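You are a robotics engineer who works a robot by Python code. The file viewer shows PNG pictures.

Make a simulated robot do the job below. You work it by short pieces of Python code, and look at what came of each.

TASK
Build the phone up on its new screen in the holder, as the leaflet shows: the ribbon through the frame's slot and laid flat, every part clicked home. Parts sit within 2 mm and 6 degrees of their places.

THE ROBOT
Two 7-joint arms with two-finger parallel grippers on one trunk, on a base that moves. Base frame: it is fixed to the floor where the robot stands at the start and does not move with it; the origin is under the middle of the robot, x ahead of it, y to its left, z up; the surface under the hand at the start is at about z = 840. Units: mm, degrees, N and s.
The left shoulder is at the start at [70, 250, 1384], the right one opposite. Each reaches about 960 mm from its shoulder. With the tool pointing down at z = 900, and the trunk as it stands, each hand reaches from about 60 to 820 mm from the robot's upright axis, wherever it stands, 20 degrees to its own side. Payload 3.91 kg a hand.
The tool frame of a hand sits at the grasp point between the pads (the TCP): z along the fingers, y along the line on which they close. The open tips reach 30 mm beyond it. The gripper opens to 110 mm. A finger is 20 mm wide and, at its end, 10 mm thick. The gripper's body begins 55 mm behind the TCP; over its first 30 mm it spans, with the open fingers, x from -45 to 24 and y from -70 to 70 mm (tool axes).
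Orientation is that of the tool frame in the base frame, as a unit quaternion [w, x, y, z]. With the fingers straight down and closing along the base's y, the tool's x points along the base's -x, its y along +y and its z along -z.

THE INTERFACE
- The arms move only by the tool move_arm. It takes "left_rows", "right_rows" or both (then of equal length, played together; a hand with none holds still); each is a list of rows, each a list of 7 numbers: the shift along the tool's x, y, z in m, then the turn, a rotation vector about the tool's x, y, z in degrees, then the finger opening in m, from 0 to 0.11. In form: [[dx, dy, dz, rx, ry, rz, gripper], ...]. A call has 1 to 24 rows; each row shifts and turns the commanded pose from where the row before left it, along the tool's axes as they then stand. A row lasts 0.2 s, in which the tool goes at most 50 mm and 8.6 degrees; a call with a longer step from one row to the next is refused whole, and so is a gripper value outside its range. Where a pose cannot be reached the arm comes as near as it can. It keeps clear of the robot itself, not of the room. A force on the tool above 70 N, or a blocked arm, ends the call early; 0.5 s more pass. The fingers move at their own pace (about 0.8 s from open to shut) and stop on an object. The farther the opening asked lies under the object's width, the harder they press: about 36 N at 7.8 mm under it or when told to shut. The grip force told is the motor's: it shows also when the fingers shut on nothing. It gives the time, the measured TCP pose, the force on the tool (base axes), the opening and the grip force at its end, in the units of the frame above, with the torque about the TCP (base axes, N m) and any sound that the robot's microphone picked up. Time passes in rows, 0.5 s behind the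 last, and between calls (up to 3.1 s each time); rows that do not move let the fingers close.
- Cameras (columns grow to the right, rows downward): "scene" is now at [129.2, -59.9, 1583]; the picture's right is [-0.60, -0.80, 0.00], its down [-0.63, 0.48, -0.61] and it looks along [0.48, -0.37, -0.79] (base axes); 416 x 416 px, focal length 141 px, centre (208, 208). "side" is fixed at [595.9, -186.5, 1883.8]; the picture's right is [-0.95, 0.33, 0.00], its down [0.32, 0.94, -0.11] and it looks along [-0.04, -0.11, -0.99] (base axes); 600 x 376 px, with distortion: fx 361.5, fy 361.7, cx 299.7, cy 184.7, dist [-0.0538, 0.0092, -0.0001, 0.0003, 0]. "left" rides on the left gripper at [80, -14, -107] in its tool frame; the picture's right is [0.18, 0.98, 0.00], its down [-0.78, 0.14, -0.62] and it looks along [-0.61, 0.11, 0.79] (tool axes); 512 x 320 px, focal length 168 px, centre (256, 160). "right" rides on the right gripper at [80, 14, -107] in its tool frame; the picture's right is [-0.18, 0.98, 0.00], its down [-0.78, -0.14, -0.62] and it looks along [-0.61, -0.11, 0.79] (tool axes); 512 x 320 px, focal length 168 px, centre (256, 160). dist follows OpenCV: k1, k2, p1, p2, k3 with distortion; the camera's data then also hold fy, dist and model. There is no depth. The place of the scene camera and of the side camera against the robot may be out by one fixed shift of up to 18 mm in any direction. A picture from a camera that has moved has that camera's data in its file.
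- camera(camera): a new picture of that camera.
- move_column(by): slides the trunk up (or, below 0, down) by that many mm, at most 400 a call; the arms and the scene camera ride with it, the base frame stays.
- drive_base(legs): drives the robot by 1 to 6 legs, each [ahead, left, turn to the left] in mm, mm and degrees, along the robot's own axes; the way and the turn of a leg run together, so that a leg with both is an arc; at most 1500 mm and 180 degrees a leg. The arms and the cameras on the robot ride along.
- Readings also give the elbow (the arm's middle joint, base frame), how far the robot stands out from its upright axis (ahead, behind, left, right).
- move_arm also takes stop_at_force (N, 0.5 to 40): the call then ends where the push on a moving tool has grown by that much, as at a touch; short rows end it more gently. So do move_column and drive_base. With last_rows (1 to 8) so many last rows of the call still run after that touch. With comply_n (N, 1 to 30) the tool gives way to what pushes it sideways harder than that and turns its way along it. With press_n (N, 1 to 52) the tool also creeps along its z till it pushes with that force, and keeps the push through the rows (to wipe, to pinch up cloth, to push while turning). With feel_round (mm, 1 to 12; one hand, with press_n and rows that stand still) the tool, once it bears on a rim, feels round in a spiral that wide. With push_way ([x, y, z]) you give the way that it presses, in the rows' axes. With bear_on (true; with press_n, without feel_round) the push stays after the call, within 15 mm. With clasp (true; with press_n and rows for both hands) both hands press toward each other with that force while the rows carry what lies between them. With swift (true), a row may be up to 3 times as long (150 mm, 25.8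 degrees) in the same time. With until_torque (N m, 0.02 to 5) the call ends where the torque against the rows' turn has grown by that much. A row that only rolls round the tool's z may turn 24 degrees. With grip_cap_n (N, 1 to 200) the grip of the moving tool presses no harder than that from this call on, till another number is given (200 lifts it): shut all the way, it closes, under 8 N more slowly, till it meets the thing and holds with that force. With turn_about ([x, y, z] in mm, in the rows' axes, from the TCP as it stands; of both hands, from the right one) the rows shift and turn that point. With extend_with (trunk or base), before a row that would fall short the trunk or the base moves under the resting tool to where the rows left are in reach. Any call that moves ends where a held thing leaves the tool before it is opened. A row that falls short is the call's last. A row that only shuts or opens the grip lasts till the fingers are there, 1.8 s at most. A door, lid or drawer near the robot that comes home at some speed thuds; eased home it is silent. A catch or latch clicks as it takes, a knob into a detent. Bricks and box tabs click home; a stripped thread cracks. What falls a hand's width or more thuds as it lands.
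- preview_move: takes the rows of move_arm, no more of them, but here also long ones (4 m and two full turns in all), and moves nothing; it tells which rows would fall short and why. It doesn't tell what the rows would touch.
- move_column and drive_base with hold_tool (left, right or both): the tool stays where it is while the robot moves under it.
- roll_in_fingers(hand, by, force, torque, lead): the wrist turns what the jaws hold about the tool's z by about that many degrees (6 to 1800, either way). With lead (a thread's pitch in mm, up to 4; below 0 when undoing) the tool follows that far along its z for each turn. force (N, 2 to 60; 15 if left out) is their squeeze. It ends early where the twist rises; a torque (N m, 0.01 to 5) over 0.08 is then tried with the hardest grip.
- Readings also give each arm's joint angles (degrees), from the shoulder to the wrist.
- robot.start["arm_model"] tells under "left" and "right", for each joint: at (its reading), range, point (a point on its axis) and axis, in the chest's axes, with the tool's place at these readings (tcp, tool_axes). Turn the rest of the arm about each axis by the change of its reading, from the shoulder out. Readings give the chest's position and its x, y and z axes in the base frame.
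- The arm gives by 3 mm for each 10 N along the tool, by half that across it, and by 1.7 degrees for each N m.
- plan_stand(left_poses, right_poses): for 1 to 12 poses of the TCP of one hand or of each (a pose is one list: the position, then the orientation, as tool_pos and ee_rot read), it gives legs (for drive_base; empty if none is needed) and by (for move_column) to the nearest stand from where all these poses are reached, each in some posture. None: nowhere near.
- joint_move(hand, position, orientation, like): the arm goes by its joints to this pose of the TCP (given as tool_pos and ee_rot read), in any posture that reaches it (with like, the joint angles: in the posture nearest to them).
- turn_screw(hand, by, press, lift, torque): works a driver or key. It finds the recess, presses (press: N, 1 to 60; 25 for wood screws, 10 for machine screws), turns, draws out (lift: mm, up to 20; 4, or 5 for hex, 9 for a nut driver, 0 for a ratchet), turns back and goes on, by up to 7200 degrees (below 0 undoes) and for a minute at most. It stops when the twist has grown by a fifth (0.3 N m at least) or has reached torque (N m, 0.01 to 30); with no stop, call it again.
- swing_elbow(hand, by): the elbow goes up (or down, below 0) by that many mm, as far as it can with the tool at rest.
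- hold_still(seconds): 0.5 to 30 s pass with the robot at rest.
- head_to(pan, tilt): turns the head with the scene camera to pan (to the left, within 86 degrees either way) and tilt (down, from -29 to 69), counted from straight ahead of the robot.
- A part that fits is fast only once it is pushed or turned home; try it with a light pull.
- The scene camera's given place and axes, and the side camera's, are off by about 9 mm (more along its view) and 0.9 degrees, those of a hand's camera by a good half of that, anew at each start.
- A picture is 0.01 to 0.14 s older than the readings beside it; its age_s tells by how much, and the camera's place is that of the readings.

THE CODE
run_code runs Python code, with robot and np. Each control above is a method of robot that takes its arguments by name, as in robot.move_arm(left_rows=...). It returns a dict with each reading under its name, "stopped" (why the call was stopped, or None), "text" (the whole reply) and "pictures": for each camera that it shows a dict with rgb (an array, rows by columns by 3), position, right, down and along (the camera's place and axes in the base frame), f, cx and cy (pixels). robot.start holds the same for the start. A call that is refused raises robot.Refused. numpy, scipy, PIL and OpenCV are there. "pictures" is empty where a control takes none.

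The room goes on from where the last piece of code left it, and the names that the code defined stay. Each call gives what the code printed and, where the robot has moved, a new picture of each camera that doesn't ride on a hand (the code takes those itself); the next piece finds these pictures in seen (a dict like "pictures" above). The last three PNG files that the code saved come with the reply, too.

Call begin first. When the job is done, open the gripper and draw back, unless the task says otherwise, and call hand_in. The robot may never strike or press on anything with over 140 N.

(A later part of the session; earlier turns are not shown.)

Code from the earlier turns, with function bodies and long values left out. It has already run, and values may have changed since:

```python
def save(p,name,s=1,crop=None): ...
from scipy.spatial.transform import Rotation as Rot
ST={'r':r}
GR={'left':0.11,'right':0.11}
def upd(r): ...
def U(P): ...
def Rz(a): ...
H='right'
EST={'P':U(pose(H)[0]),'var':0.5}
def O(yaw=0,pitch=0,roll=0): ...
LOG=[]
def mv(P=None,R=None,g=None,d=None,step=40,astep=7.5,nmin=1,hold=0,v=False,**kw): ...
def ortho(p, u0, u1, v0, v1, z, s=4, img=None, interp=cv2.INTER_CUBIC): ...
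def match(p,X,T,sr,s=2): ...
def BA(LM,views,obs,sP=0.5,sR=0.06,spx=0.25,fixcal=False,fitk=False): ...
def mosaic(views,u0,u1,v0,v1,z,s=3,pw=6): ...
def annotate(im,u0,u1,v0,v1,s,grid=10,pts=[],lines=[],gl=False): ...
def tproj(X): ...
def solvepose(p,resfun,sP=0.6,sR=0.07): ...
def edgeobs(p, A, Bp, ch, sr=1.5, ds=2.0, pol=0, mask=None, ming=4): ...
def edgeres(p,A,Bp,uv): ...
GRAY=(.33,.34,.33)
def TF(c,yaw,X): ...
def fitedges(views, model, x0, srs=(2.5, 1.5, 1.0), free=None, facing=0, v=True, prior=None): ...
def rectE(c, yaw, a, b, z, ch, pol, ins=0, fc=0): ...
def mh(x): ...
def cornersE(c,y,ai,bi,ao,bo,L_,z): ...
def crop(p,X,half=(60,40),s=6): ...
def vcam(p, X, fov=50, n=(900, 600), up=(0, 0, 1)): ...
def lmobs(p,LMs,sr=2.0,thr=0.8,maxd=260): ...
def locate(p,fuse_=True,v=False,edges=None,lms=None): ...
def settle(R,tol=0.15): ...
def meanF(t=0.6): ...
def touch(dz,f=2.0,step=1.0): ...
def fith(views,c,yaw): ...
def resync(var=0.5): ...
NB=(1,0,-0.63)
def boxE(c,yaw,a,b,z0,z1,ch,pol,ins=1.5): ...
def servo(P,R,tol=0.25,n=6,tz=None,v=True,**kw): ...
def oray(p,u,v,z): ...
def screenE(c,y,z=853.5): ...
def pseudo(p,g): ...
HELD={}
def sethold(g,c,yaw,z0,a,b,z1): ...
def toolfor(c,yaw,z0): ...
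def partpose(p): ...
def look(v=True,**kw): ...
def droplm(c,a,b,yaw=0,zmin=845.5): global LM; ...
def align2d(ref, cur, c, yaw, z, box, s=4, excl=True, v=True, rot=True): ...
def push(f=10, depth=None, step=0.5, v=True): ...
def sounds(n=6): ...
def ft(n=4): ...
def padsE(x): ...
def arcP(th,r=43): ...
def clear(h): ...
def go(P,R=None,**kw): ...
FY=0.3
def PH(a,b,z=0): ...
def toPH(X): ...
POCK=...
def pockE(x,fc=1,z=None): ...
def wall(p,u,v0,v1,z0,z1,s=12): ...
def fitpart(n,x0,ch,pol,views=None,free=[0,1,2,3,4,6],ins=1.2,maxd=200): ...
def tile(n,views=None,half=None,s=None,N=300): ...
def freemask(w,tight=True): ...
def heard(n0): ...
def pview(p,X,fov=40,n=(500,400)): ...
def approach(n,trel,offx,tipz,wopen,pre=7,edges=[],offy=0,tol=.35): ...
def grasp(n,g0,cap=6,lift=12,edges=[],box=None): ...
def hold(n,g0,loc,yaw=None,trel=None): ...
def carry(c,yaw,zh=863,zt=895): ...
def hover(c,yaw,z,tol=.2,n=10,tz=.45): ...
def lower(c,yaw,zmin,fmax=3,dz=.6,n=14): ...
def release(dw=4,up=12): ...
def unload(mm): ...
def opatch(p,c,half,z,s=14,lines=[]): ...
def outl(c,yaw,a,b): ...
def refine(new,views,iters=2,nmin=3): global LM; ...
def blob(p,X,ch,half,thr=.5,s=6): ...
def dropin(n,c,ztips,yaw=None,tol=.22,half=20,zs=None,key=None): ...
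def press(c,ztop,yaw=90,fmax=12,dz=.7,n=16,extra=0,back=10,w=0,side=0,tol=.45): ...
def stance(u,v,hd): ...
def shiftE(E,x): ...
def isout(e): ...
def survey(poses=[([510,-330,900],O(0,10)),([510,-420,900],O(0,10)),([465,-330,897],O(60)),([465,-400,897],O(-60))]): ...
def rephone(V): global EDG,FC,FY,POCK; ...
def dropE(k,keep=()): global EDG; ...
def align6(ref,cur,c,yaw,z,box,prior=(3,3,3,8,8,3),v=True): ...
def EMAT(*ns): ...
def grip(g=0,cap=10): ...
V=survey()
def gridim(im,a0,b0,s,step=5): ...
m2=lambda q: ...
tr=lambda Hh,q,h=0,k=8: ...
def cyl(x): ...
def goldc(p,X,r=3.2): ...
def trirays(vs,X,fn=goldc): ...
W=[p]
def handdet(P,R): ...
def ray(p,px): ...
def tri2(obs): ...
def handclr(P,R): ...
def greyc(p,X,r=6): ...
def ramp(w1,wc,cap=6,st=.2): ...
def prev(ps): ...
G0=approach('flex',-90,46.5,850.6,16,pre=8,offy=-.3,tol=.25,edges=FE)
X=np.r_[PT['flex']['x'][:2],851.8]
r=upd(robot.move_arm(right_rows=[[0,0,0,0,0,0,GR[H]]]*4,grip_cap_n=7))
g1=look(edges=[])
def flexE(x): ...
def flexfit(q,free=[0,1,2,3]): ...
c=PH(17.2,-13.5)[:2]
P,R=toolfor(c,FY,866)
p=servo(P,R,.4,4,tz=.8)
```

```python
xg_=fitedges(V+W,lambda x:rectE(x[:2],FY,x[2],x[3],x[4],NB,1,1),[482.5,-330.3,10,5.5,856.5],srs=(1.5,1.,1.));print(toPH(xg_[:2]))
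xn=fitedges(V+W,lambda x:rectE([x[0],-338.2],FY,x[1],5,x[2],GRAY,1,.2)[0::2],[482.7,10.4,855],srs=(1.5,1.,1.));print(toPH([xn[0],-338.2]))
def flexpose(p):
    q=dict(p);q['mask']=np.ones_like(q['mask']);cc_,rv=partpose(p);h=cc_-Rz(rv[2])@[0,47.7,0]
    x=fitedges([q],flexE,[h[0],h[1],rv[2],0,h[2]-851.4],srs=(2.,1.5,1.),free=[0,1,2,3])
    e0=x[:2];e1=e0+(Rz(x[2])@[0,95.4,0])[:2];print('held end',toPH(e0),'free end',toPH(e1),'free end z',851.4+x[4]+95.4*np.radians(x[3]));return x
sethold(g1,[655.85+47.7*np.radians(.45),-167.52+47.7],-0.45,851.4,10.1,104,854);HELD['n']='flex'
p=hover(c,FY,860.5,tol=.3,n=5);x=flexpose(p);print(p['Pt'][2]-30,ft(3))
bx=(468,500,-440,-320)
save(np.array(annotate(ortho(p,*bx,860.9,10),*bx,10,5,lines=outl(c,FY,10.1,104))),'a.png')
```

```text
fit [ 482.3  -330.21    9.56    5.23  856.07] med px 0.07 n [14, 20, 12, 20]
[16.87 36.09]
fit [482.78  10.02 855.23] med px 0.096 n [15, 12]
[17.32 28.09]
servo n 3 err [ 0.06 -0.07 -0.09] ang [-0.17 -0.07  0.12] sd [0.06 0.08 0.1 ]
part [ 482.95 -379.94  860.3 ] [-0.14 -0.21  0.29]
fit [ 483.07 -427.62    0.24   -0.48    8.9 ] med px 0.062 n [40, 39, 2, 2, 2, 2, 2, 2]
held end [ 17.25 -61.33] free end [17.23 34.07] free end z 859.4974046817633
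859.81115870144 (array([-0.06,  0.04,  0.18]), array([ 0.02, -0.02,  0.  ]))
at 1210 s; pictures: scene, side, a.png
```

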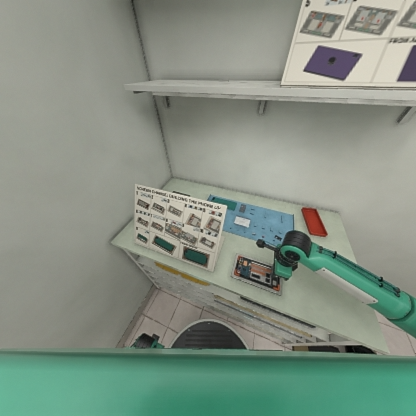

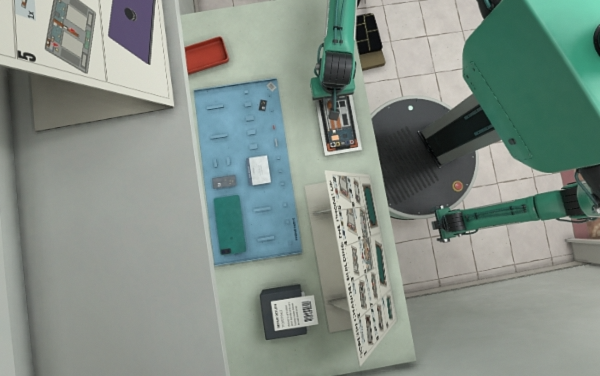

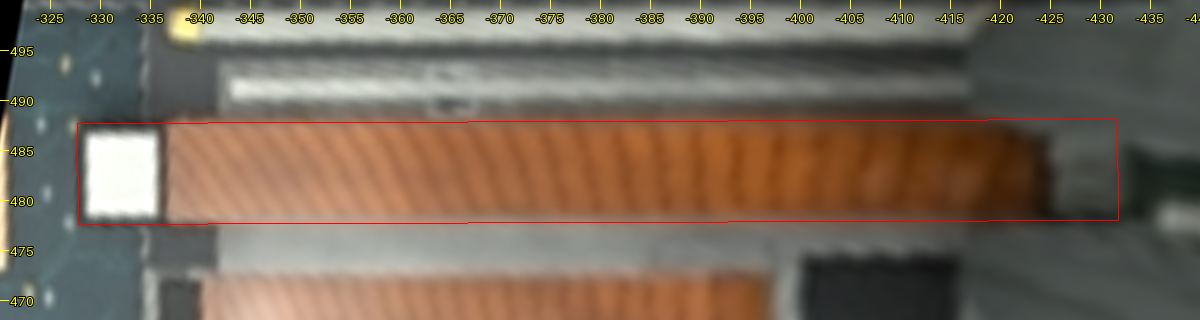

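```python
c=PH(17.05,-13.3)[:2]
p=hover(c,FY,859.3,tol=.22,n=8);x=flexpose(p);print(p['Pt'][2]-30,ft(3))
cc_,rv=partpose(p);assert abs(cc_[:2]-c).max()<.4
n0=len(LOG);p0=release(dw=3.5,up=12);mv(g=30,hold=1);p=look();print(heard(n0))
def flexfree(vs,x0):
    x=fitedges(vs,flexE,x0,srs=(2.,1.5,1.));e0=x[:2];e1=e0+(Rz(x[2])@[0,95.4,0])[:2];print('right end',toPH(e0),851.4+x[4],'left end',toPH(e1),851.4+x[4]+95.4*np.radians(x[3]));return x
vs=[p]
for P,o in [([490,-380,900],O(-40)),([520,-380,897],O(0,10))]:
    go(P,o,g=0,hold=1);vs.append(look(False))
x=flexfree(vs,[483,-427.3,FY,0,4.5])
save(np.vstack([np.array(annotate(ortho(q,*bx,856.3,10),*bx,10,5,lines=outl(c,FY,10.1,104))) for q in vs]),'a.png')
```

```text
servo n 2 err [ 0.12 -0.06  0.29] ang [-0.17 -0.07  0.12] sd [0.06 0.08 0.1 ]
part [ 482.85 -379.73  859.47] [-0.14 -0.2   0.3 ]
fit [ 482.94 -427.42    0.21   -0.25    8.07] med px 0.069 n [40, 40, 2, 2, 2, 2, 2, 2]
held end [ 17.12 -61.13] free end [17.16 34.27] free end z 859.0564824847617
858.9888828225323 (array([ 0.08,  0.19, -0.14]), array([-0.02,  0.01,  0.04]))
P [ 482.26 -426.52  888.95] F [ 0.56 -0.3  -0.1 ] w 14.1 gf 0.1 heard: pop
loc [ 481.98 -426.67  901.05] d [-0.17  0.21  0.4  -0.02 -0.08 -0.05] sd [0.07 0.08 0.11] lm 9 edges 18 med 0.29
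['heard: pop']
fit [ 483.11 -427.48    0.41   -0.48    4.57] med px 0.157 n [95, 108, 6, 6, 6, 6, 6, 6]
right end [ 17.29 -61.19] 855.9694388702085 left end [16.98 34.21] 855.1680172107
at 1221 s; pictures: scene, side, a.png
```

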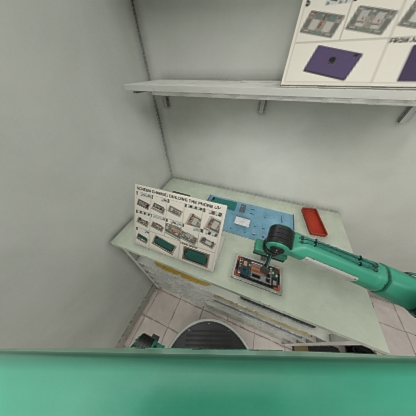

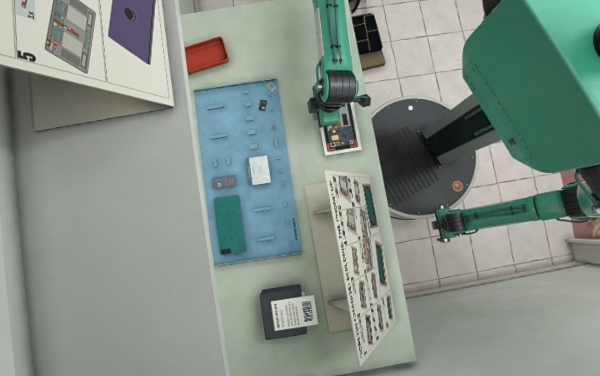

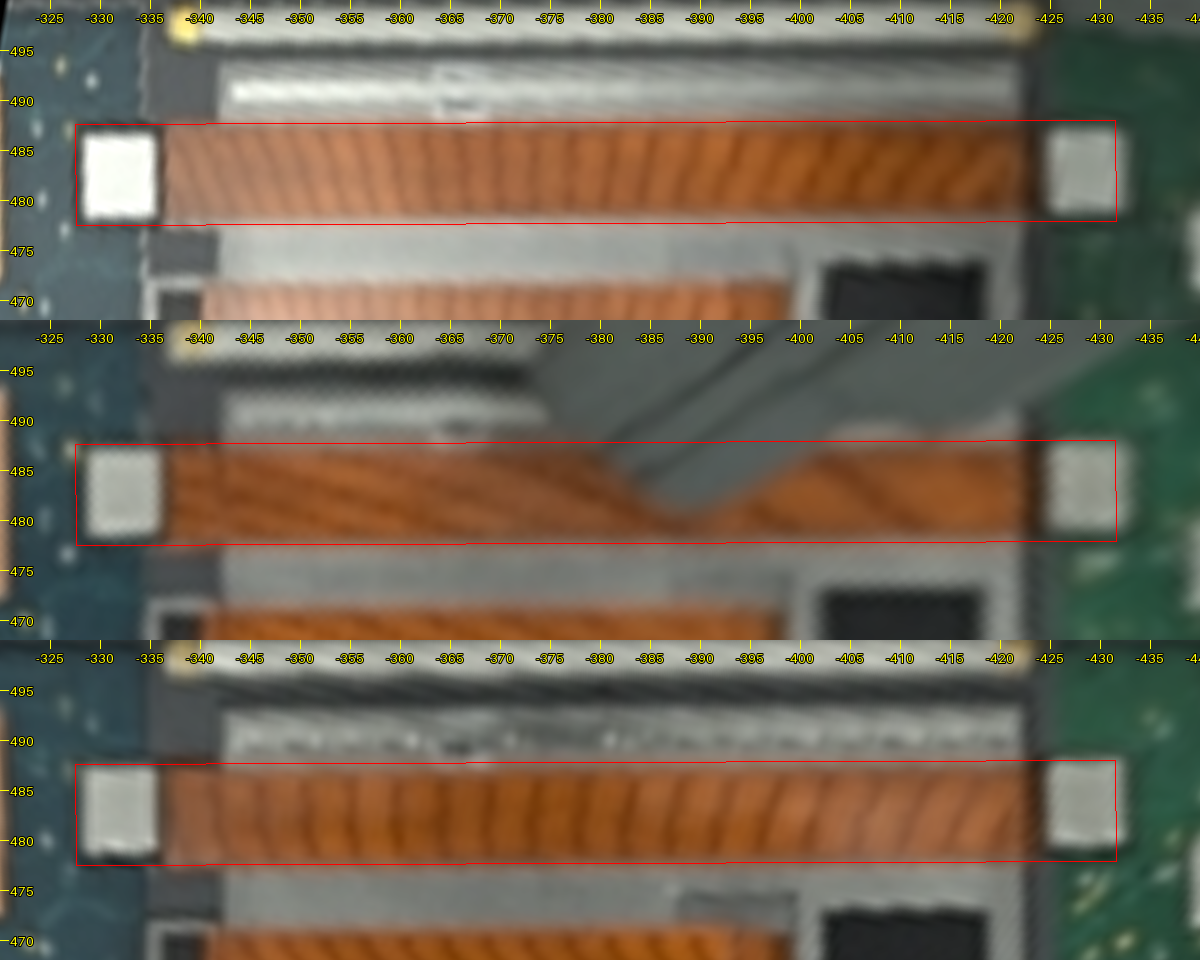

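```python
import re
for i,t in enumerate(LOG):
    h=[l for l in t.split('\n') if l.startswith('heard')]
    if h: print(i,re.search(r'time_s: ([\d.]+)',t).group(1),h,re.search(r'right_gripper_width: ([\d.]+)',t).group(1),re.search(r'right_tool_pos: (.*)',t).group(1))
V2=survey()
im=mosaic(V2,420,510,-455,-278,855.7,7)
save(np.array(annotate(im,420,510,-455,-278,7,10)),'a.png')
print(trirays(V2,[497.6,-338.6,858.2]),trirays(V2,[497.8,-420.6,858.2]))
```

```text
227 400.1 ['heard: snap'] 74.6 [390.9, -446.0, 886.0]
390 568.9 ['heard: snap'] 0.0 [417.0, -379.4, 890.9]
487 665.2 ['heard: snap'] 0.0 [386.8, -375.6, 889.4]
525 705.2 ['heard: snap'] 0.0 [425.9, -385.0, 890.0]
586 753.6 ['heard: snap'] 31.1 [354.6, -369.0, 889.6]
629 795.2 ['heard: snap'] 43.9 [373.9, -373.1, 889.8]
696 867.2 ['heard: snap'] 0.1 [361.4, -506.7, 889.6]
796 954.3 ['heard: snap'] 0.0 [395.9, -513.2, 888.6]
838 1003.3 ['heard: snap'] 0.0 [399.3, -397.2, 887.5]
928 1091.3 ['heard: snap'] 0.0 [413.9, -463.2, 888.5]
1042 1213.8 ['heard: pop'] 14.1 [398.2, -508.3, 888.6]
   [ 497.47 -338.78  858.2 ] [ 0.56 -0.18 -0.81]
   [ 497.43 -338.83  858.2 ] [ 0.53  0.34 -0.78]
   [ 497.67 -338.84  858.2 ] [ 0.51  0.31 -0.8 ]
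   [ 497.65 -339.12  858.2 ] [ 0.37 -0.16 -0.92]
   [ 497.9  -420.73  858.2 ] [ 0.47 -0.56 -0.68]
   [ 497.69 -421.26  858.2 ] [ 0.56 -0.14 -0.82]
   [ 497.94 -421.16  858.2 ] [ 0.53 -0.13 -0.84]
   [ 497.85 -421.34  858.2 ] [ 0.31 -0.56 -0.77]
[ 497.5  -338.91  858.3 ] [ 498.01 -421.26  857.92]
at 1232 s; pictures: scene, side, a.png
```

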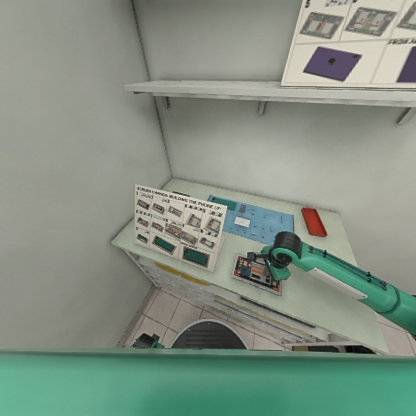

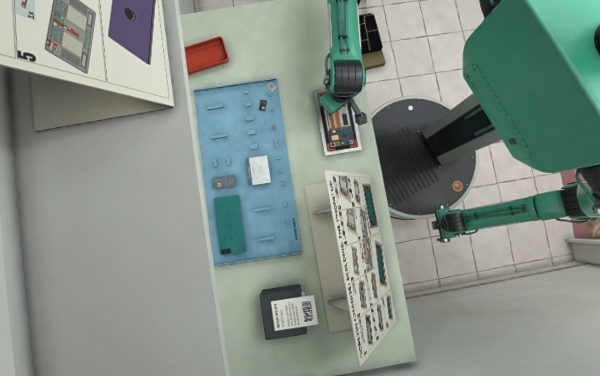

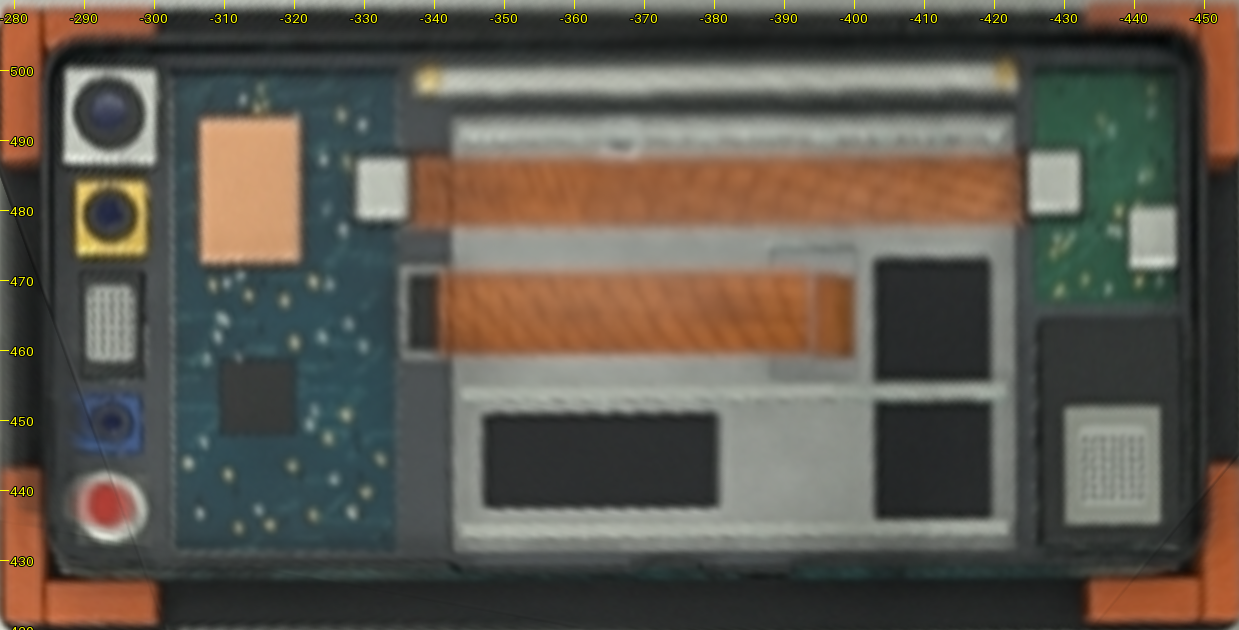

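```python
rephone(V2)
go([483,-345,900],O(0),g=0)
p=press([482.6,-333.0],858.0,yaw=0,fmax=7,n=8)
p=press([483.1,-427.0],858.0,yaw=0,fmax=7,n=8)
```

```text
fit [-0.03 -0.35  0.06 -0.24] med px 0.118 n [60, 20, 60, 20, 18, 21, 18, 21, 18, 22, 24, 23]
phone [ 465.55 -366.72] 0.286471791547911
  tip z 858.56 dxy [-0.02  0.45] F [0.16 0.1  0.22] []
  tip z 857.51 dxy [0.3  0.33] F [-0.1  -0.02  0.55] ['heard: snap']
heard ['heard: snap']
  tip z 857.81 dxy [-0.69  0.73] F [ 0.24 -0.23  0.48] []
  tip z 857.80 dxy [-0.69  0.73] F [-0.17 -0.35  0.3 ] []
  tip z 857.61 dxy [-0.4   0.66] F [-0.77  0.74  2.15] []
  tip z 857.62 dxy [-0.4   0.64] F [-0.3   0.54  2.74] []
  tip z 857.51 dxy [-0.4   0.59] F [-0.62  0.5   4.92] []
  tip z 857.47 dxy [-0.4   0.58] F [-0.39  0.48  7.5 ] []
heard []
at 1254 s; pictures: scene, side
```

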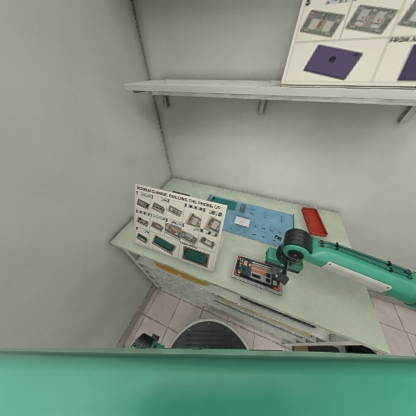

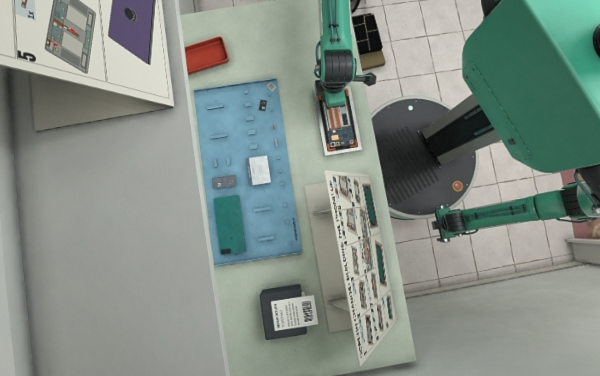

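```python
p=press(PH(24.0,-13.5)[:2],858.0,yaw=0,fmax=7,n=8,tol=.35)
p=press(np.array(POCK['spk'][:2])+[0,1.5],859.6,yaw=0,fmax=7,n=8)
```

```text
tip z 858.33 dxy [-0.39 -0.15] F [0.01 0.01 0.23] []
  tip z 858.10 dxy [-0.35 -0.21] F [-0.01  0.9   1.65] []
  tip z 857.92 dxy [-0.36 -0.26] F [0.01 1.08 4.89] []
  tip z 857.92 dxy [-0.35 -0.27] F [-0.53  1.25  4.87] []
  tip z 857.81 dxy [-0.36 -0.28] F [-0.37  0.17  7.51] []
heard []
  tip z 860.22 dxy [ 0.7  -0.19] F [ 0.19  0.11 -0.29] []
  tip z 859.88 dxy [ 1.11 -0.29] F [0.12 0.95 1.67] ['heard: snap']
heard ['heard: snap']
at 1271 s; pictures: scene, side
```

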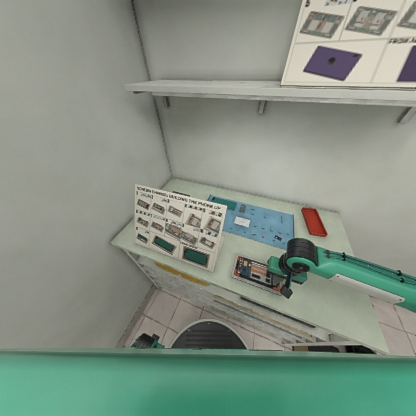

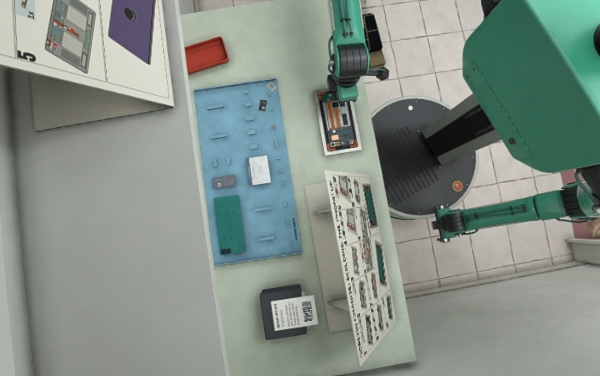

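```python
SND=[]
def _wrap(name):
    f=getattr(robot,name)
    def g(*a,**k):
        r=f(*a,**k)
        try:
            for l in r['text'].split('\n'):
                if 'heard' in l: SND.append((r.get('time_s'),name,l));print('SOUND',r.get('time_s'),l)
        except Exception: pass
        return r
    setattr(robot,name,g)
try:
    for nme in ['move_arm','camera','drive_base','move_column','swing_elbow','hold_still','joint_move']: _wrap(nme)
except Exception as e: print('wrap failed',e)
mv(d=[0,0,22],step=8)
go([600,-470,915],O(0),g=24)
KV=[]
for P,o in [([675,-495,895],O(0,10)),([660,-490,893],O(-55)),([640,-470,893],O(40)),([690,-450,895],O(0,10)),([665,-430,893],O(70))]:
    go(P,o,seg=70,hold=1);KV.append(look())
bx=(615,705,-530,-420)
save(np.array(annotate(mosaic(KV,*bx,846,10),*bx,10,5)),'a.png')
save(np.vstack([np.hstack([KV[i]['rgb'] for i in (0,1)]),np.hstack([KV[i]['rgb'] for i in (2,4)])]),'b.png')
```

```text
loc [ 675.18 -495.22  895.24] d [-0.   -0.16  0.36  0.    0.01 -0.02] sd [0.12 0.08 0.17] lm 33 edges 0 med 0.45
loc [ 659.55 -489.87  893.43] d [-0.39 -0.4   0.44  0.01  0.05  0.15] sd [0.08 0.08 0.19] lm 33 edges 1 med 0.46
loc [ 640.63 -469.41  892.65] d [ 0.09  0.5   0.1   0.01 -0.02  0.03] sd [0.17 0.11 0.25] lm 15 edges 1 med 0.48
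loc [ 689.88 -450.85  895.95] d [ 0.2  -0.6   0.38 -0.01 -0.   -0.02] sd [0.08 0.08 0.13] lm 39 edges 0 med 0.4
loc [ 664.83 -428.73  893.4 ] d [ 0.26  0.62 -0.05 -0.06 -0.06 -0.05] sd [0.08 0.07 0.13] lm 29 edges 6 med 0.44
at 1290 s; pictures: scene, side, a.png, b.png
```

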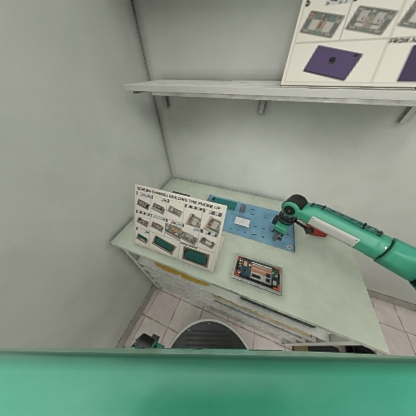

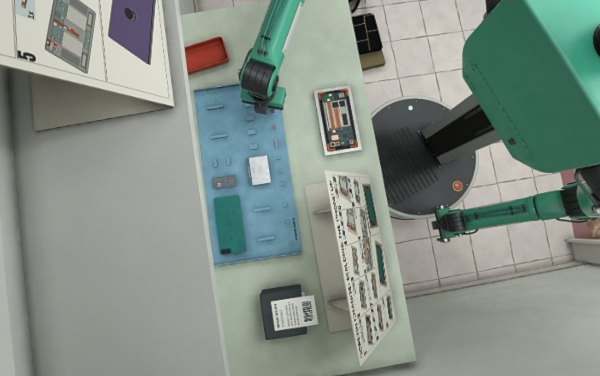

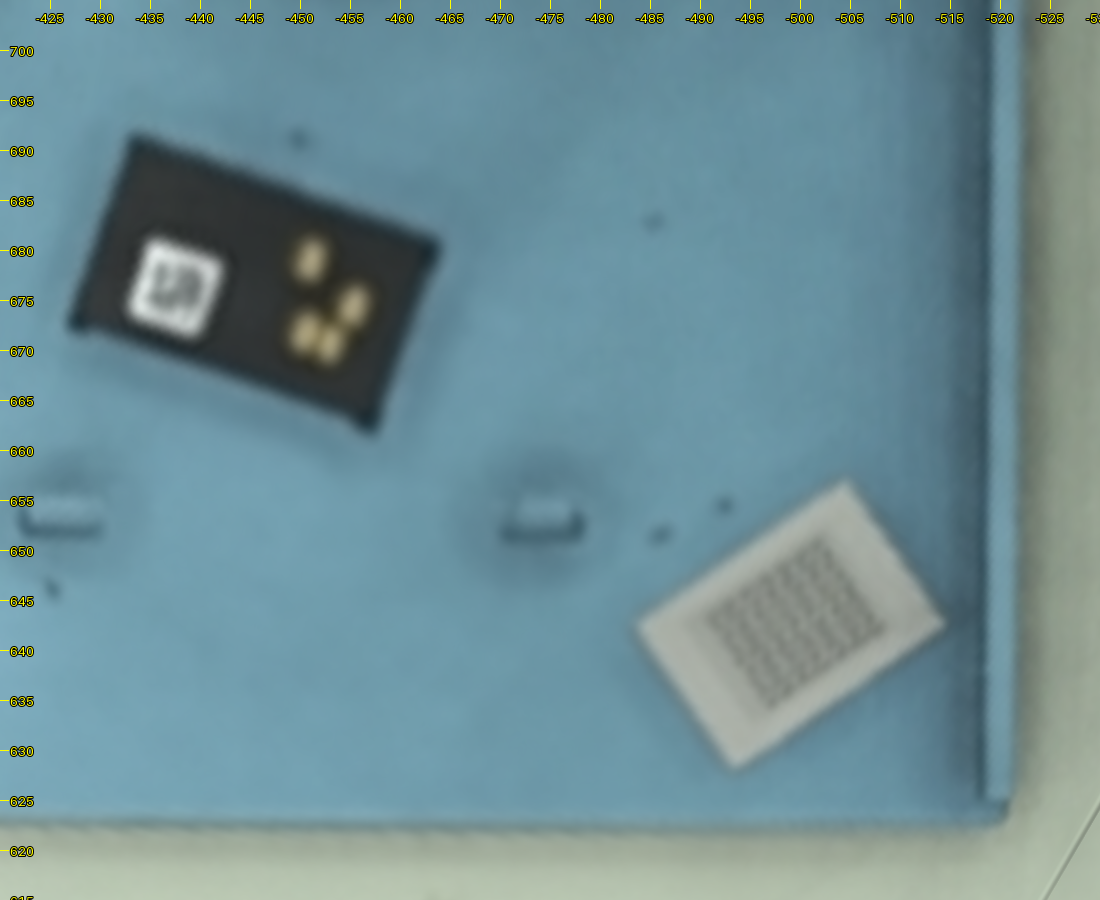

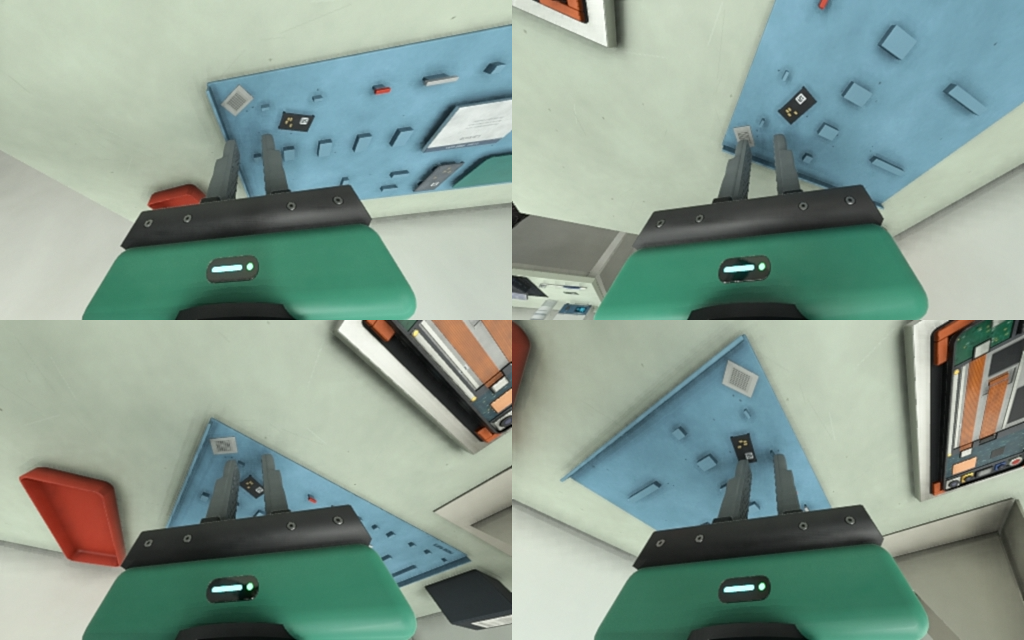

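```python
x=fitpart('can',[642.5,-499,-55.3,25.2,17.7,844.4,846.1],NB,1,views=KV,free=[0,1,2,3,4,6])
xs=fitedges(KV,lambda x:rectE(x[:2],x[2],x[3],x[4],x[5],GRAY,-1,3),[676.6,-445.3,70.7,32.9,20,847.5],srs=(1.5,1.,1.))
lip=fitedges(KV,lambda x:[(np.array([700,x[0]-.6,x[1]]),np.array([630,x[0],x[1]]),GRAY,1,0)],[-518,848],srs=(2.5,1.5,1.))
lip=fitedges(KV,lambda x:[(np.array([700,x[0]-.6,x[1]]),np.array([630,x[0],x[1]]),GRAY,-1,0)],[-518,848],srs=(2.5,1.5,1.))
def fing(P,R,w,t=10.5):
    L=[]
    for s in(-1,1):
        q=[np.array(P[:2])+(R@[i*10,.5+s*(w/2+j*t),0])[:2] for i,j in[(-1,0),(1,0),(1,1),(-1,1)]]
        L+=[((q[i],q[(i+1)%4]),(255,255,0)) for i in range(4)]
    return L
Rg=O(x[2]);Pg=np.array([x[0],x[1],0])-Rg@[-5,.5,0]
bx=(610,680,-530,-460)
save(np.hstack([np.array(annotate(ortho(q,*bx,846,8),*bx,8,5,lines=fing(Pg,Rg,22)+outl(x[:2],x[2],x[3],x[4]))) for q in (KV[0],KV[4])]),'a.png')
print(Pg,[q['position'] for q in KV])
```

```text
can 5 fit [ 642.6  -499.1   -55.34   25.39   17.58  844.4   846.26] med px 0.096 n [28, 44, 7, 16, 0, 5, 35, 44]
fit [ 676.66 -445.35   70.78   32.78   19.97  846.71] med px 0.072 n [19, 57, 27, 58]
fit [-518.04  853.91] med px 0.048 n [138]
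fit [-517.07  846.48] med px 0.073 n [96]
[ 639.35 -495.27    0.  ] [array([ 568.29, -474.66,  990.59]), array([ 624.82, -405.76, 1005.95]), array([ 558.99, -510.58, 1004.82]), array([ 583.04, -429.35,  991.15]), array([ 614.64, -505.1 , 1005.6 ])]
at 1290 s; pictures: a.png
```

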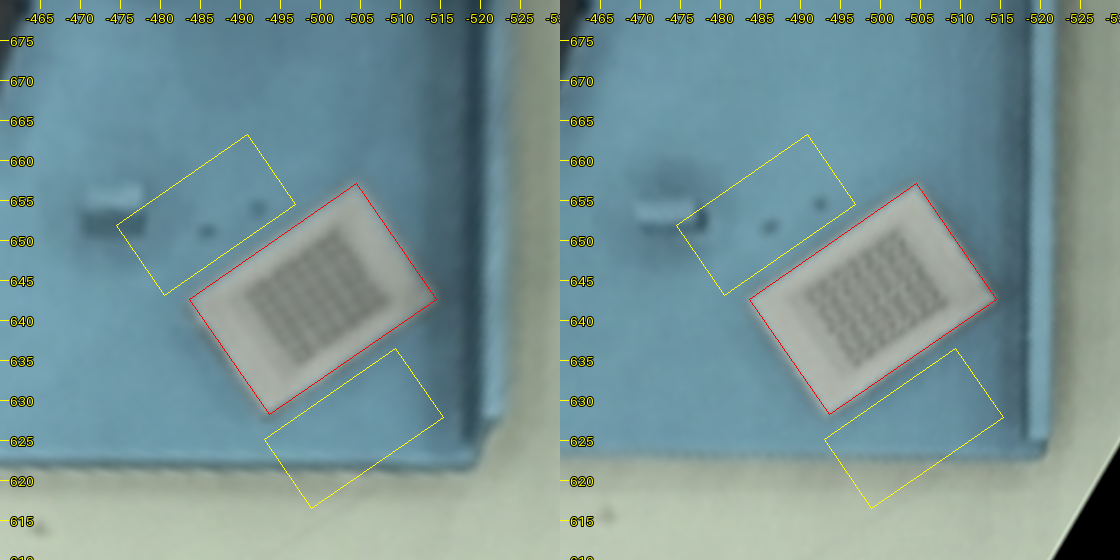

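```python
droplm(x[:2],x[3],x[4],x[2])
Rg=O(0);go([642.6,-499.6,893],Rg,g=0,seg=80,hold=2)
mv([642.6,-499.6,879],step=3,stop_at_force=4,hold=1);p=servo([642.6,-499.6,878],Rg,.5,3,v=False);print(p['Pt'])
for i in range(8):
    r=upd(robot.move_arm(right_rows=[[0,0,.0006,0,0,0,0]]+[[0]*7]*3));F=U(r['right_mean force']);p=look(False);print(p['Pt'],F)
    if F[2]>1.5: break
rows=[[-.002,.0003,0,0,0,0,0]]*10+[[0]*7]*2
r=upd(robot.move_arm(right_rows=rows,stop_at_force=8));print(r['stopped'],U(r['right_mean force']))
r=upd(robot.move_arm(right_rows=[[0,0,-.002,0,0,0,0],[0,0,-.008,0,0,0,0],[0,0,-.008,0,0,0,0]]));resync()
go([700,-492,895],O(0,10),hold=1);p=look();KV2=[p]
bx=(615,705,-530,-440)
save(np.array(annotate(ortho(p,*bx,846,8),*bx,8,5)),'a.png')
```

```text
[ 642.68 -499.37  878.22]
[ 643.   -499.67  878.03] [-0.    0.46 -0.07]
[ 642.8  -499.49  876.6 ] [-0.52  0.19  0.48]
[ 642.92 -499.45  876.47] [-0.23  0.12  0.1 ]
[ 642.8  -499.33  876.  ] [ 0.57 -0.15  1.85]
None [ 0.14 -0.22  0.79]
loc [ 700.46 -492.18  896.17] d [ 0.83 -0.27  0.52 -0.   -0.    0.  ] sd [0.14 0.09 0.2 ] lm 26 edges 0 med 0.37
at 1305 s; pictures: scene, side, a.png
```

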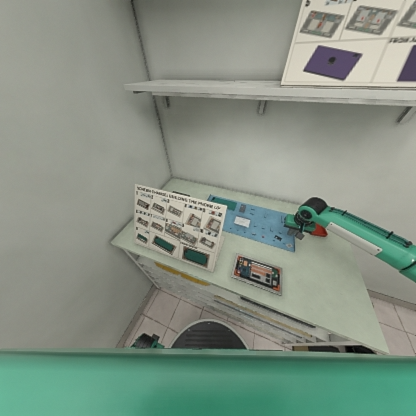

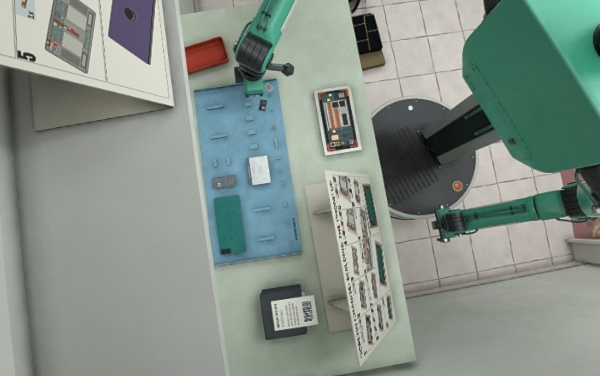

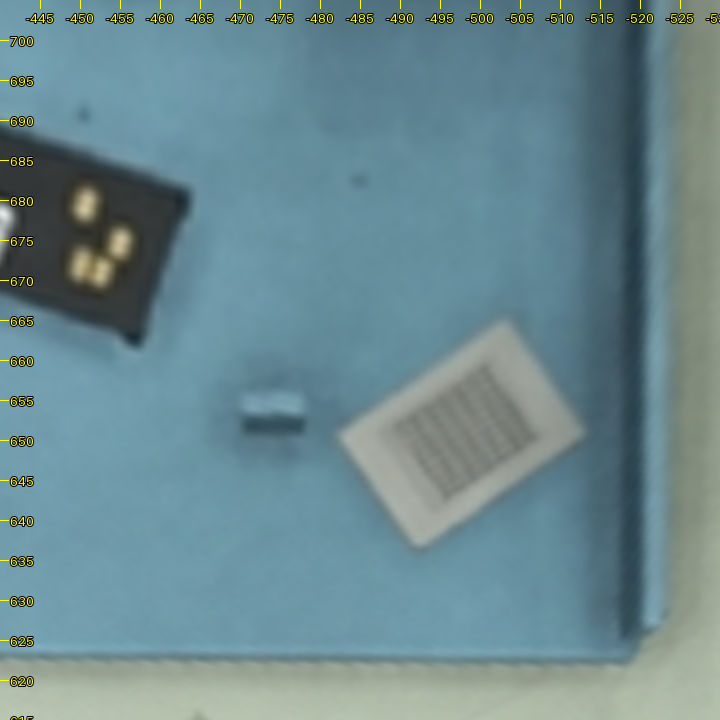

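```python
go([648.5,-498.2,890],O(0),g=0,hold=1)
mv([648.5,-498.2,878.5],step=3,stop_at_force=4,hold=1);p=look(False)
for i in range(9):
    r=upd(robot.move_arm(right_rows=[[0,0,.0006,0,0,0,0]]+[[0]*7]*3));F=U(r['right_mean force']);p=look(False);print(p['Pt'],F)
    if F[2]>2.4: break
rows=[[-.002,.0004,0,0,0,0,0]]*9+[[0]*7]*2
r=upd(robot.move_arm(right_rows=rows,stop_at_force=8));print(r['stopped'],U(r['right_mean force']))
r=upd(robot.move_arm(right_rows=[[0,0,-.002,0,0,0,0],[0,0,-.008,0,0,0,0],[0,0,-.008,0,0,0,0]]));resync()
KV2=[]
for P,o in [([710,-492,895],O(0,10)),([690,-455,893],O(60)),([680,-520,893],O(-55))]:
    go(P,o,seg=70,hold=1,g=22);KV2.append(look())
save(np.array(annotate(mosaic(KV2,*bx,846.2,8),*bx,8,5)),'a.png')
```

```text
[ 647.91 -498.7   877.63] [-0.09 -0.2  -0.22]
[ 647.69 -498.61  877.44] [-0.36 -0.13 -0.27]
[ 647.42 -498.43  876.21] [-0.06  0.13  0.16]
[ 647.56 -498.47  876.13] [ 0.19 -0.22  0.04]
[ 647.53 -498.41  875.88] [ 0.32 -0.12  2.55]
None [-2.41 -0.88  3.49]
loc [ 711.16 -492.39  896.13] d [ 0.27 -0.21  0.02  0.    0.   -0.03] sd [0.13 0.09 0.21] lm 27 edges 0 med 0.64
loc [ 690.67 -453.09  893.21] d [ 0.42  0.26 -0.05 -0.   -0.03 -0.01] sd [0.13 0.16 0.26] lm 10 edges 1 med 0.54
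loc [ 678.5  -519.77  893.42] d [-0.6  -0.19  0.15  0.    0.   -0.  ] sd [0.1  0.07 0.22] lm 28 edges 0 med 0.35
at 1325 s; pictures: scene, side, a.png
```

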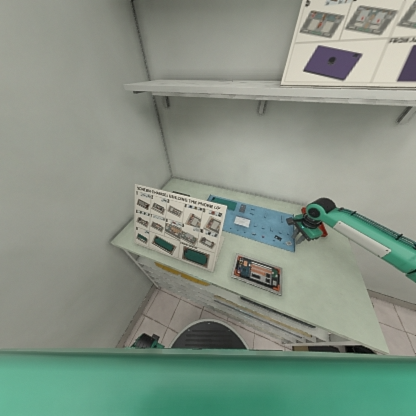

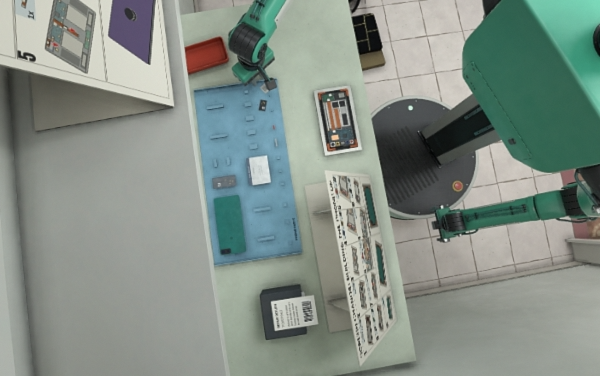

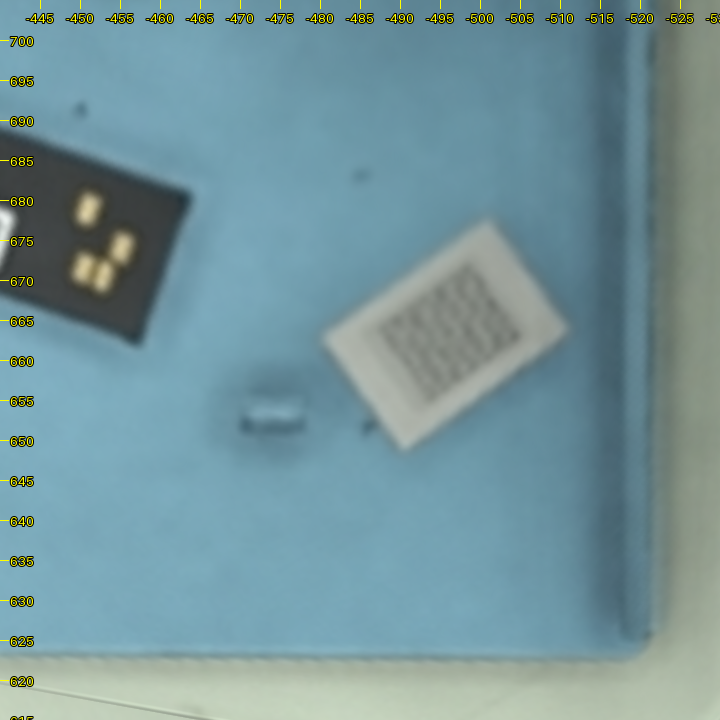

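```python
x=fitpart('can',[663.3,-495.7,-53.6,25.39,17.58,844.4,846.2],NB,1,views=KV2,free=[0,1,2])
CE=rectE(x[:2],x[2],x[3]+.1,x[4]+.1,846.1,NB,1,2)
G0=approach('can',0,-3,844.75,22.5,pre=12,offy=-.2,tol=.3,edges=CE)
print(G0['Pt'],G0['Praw'],ft(3))
X=np.r_[x[:2],846.2]
save(np.hstack([pview(G0,X,45)]),'a.png')
```

```text
can 3 fit [ 663.32 -495.83  -54.61   25.39   17.58  844.4   846.2 ] med px 0.143 n [21, 22, 7, 11, 0, 11, 14, 22]
servo n 1 err [ 0.24 -0.21 -0.04] ang [0.   0.   0.17] sd [0.09 0.07 0.16]
[ 661.4  -493.89  874.71] [ 661.27 -494.37  874.9 ] (array([-0.3 ,  0.02, -0.15]), array([ 0.01, -0.02,  0.  ]))
at 1330 s; pictures: scene, side, a.png
```

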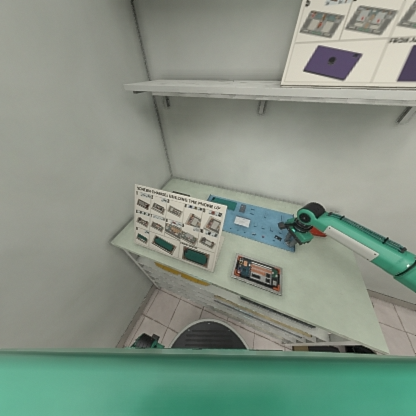

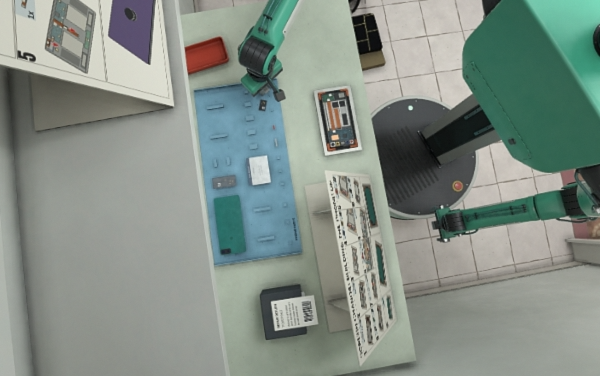

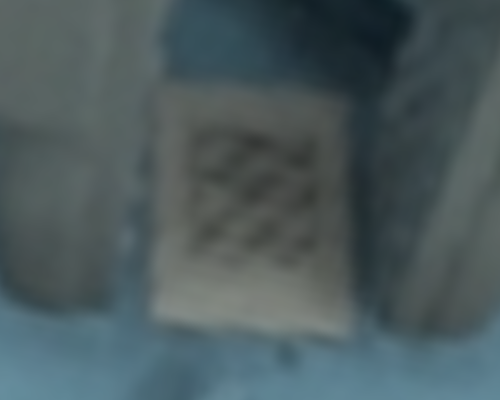

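```python
def close2(w,cap=7,gap=.9,under=2.6):
    GR[H]=(w+gap)/1000;r=upd(robot.move_arm(right_rows=[[0,0,0,0,0,0,GR[H]]]*3,grip_cap_n=cap));print('stage',r['right_gripper_width'],r['right_grasp_force'])
    GR[H]=max(w-under,0)/1000;r=upd(robot.move_arm(right_rows=[[0,0,0,0,0,0,GR[H]]]*4,grip_cap_n=cap));print('grip',r['right_gripper_width'],r['right_grasp_force']);return r
r=close2(17.6)
g1=look(False)
mv(d=[0,0,14],step=2,hold=1,v=True);p=look(False)
q=pseudo(p,G0);q['mask']=np.ones_like(q['mask'])
save(np.hstack([pview(a,X,45) for a in (G0,pseudo(g1,G0),q)]),'a.png')
c_,y_=align2d(G0,q,x[:2],x[2],846.2,(-14,14,-7.5,7.5),rot=False)
x6=align6(G0,q,x[:2],x[2],846.2,(-12.4,12.4,-8,8))
print(g1['Pt']-G0['Pt'])
```

```text
stage 17.8 0.1
grip 17.7 7.3
P [ 661.11 -494.12  888.83] F [-0.7   0.48  0.8 ] w 17.7 gf 7.9
align shift [-0.41  0.04  0.01] rms 6.0 n 1414
6dof [ 0.47 -2.   -3.72 -4.75  1.36 -2.12] sd [0.5  1.21 1.98 2.02 2.21 0.93]
[-0.33 -0.32  0.29]
at 1334 s; pictures: scene, side, a.png
```

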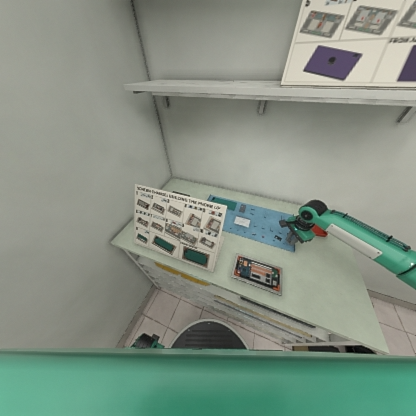

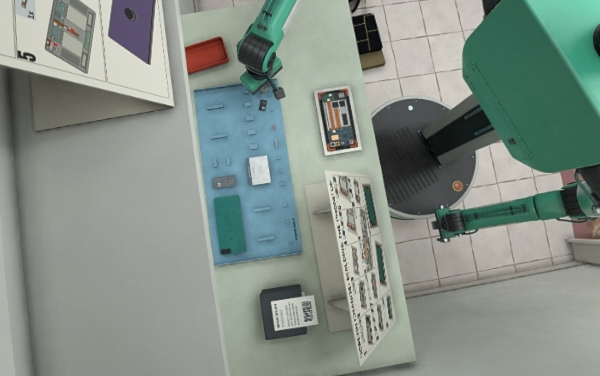

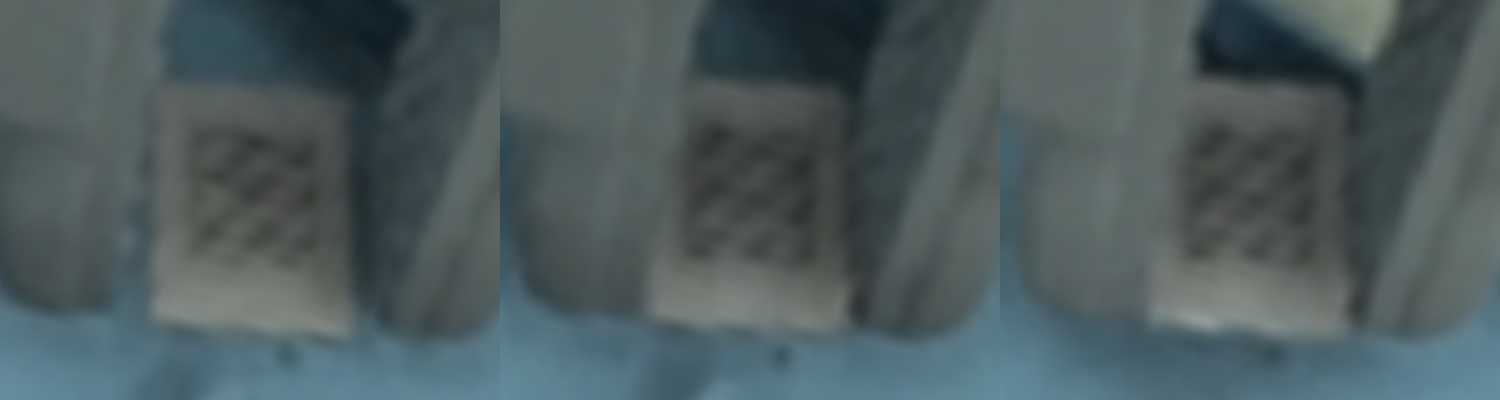

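```python
xch=fitedges(V2,lambda x:rectE(x[:2],FY,x[2],x[3],x[4],(0,.5,.5),-1,1),[453.4,-314.8,10.8,10.8,856],srs=(1.5,1.,1.));print(toPH(xch[:2]))
loc=(np.r_[c_,844.4]-G0['Pt'])@G0['Rt'];print(loc)
hold('can',G0,loc,trel=0);c=PH(-11.9,52.0)[:2]
mv(d=[0,0,25],step=6)
go([560,-420,925],O(-20),step=25)
p=carry(c,FY,zh=864);cc_,rv=partpose(p);print(cc_,rv)
save(opatch(p,c,25,cc_[2]+1.8,12,outl(cc_[:2],rv[2],25.4,17.6)),'b.png')
```

```text
fit [ 453.24 -314.9    11.16   11.44  856.1 ] med px 0.133 n [12, 15, 16, 13]
[-12.04  51.88]
[-2.44  0.09 30.31]
servo n 4 err [0.04 0.32 0.31] ang [0.02 0.08 0.  ] sd [0.1  0.07 0.13]
[ 453.36 -314.42  864.31] [0.07 0.11 0.26]
at 1344 s; pictures: scene, side, b.png
```

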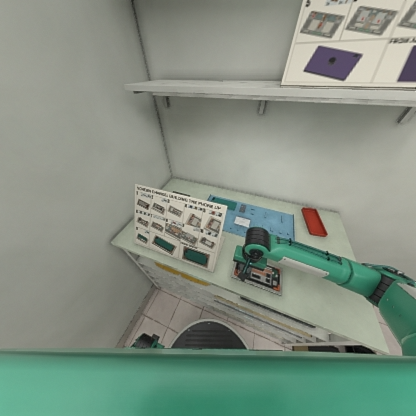

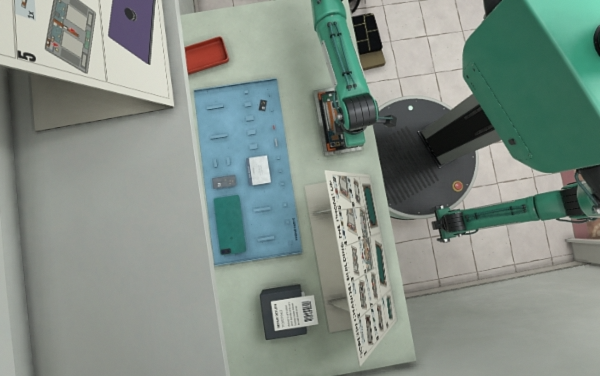

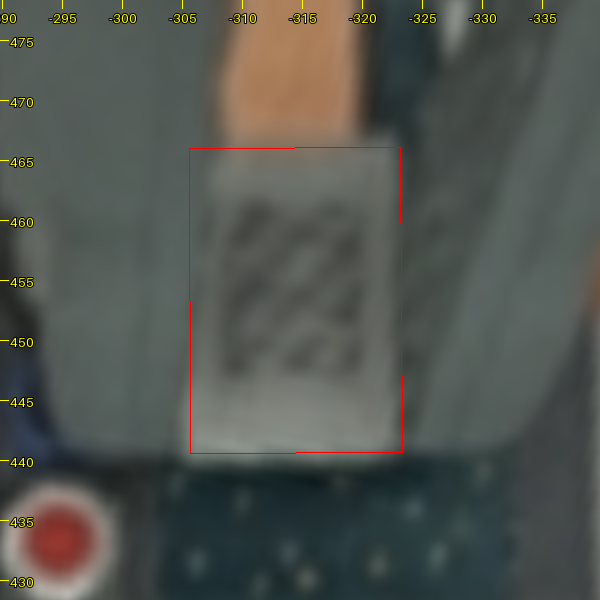

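```python
HELD['c']=HELD['c']+.7*Rz(HELD['yaw'])[:,0]
c=PH(-12.0,51.95)[:2]
p=dropin('can',c,860.6,half=25,tol=.25,zs=857.5)
xx=fitedges([p],lambda x:rectE(x[:2],x[2],25.4,17.6,x[3],NB,1,2),[c[0],c[1],FY,857.6],srs=(2.,1.5,1.),free=[0,1,2]);print(toPH(xx[:2]))
```

```text
servo n 3 err [-0.02 -0.2  -0.07] ang [0.02 0.08 0.  ] sd [0.1  0.07 0.13]
part [ 453.2  -314.97  860.22] [0.11 0.12 0.19]
loc [ 450.66 -315.12  902.98] d [ 0.14 -0.27  0.11  0.02 -0.03 -0.01] sd [0.12 0.09 0.16] lm 0 edges 22 med 0.54
[]
fit [ 452.11 -314.62    0.26  857.6 ] med px 0.281 n [6, 10, 6, 10]
[-13.18  52.17]
at 1351 s; pictures: scene, side, b.png
```

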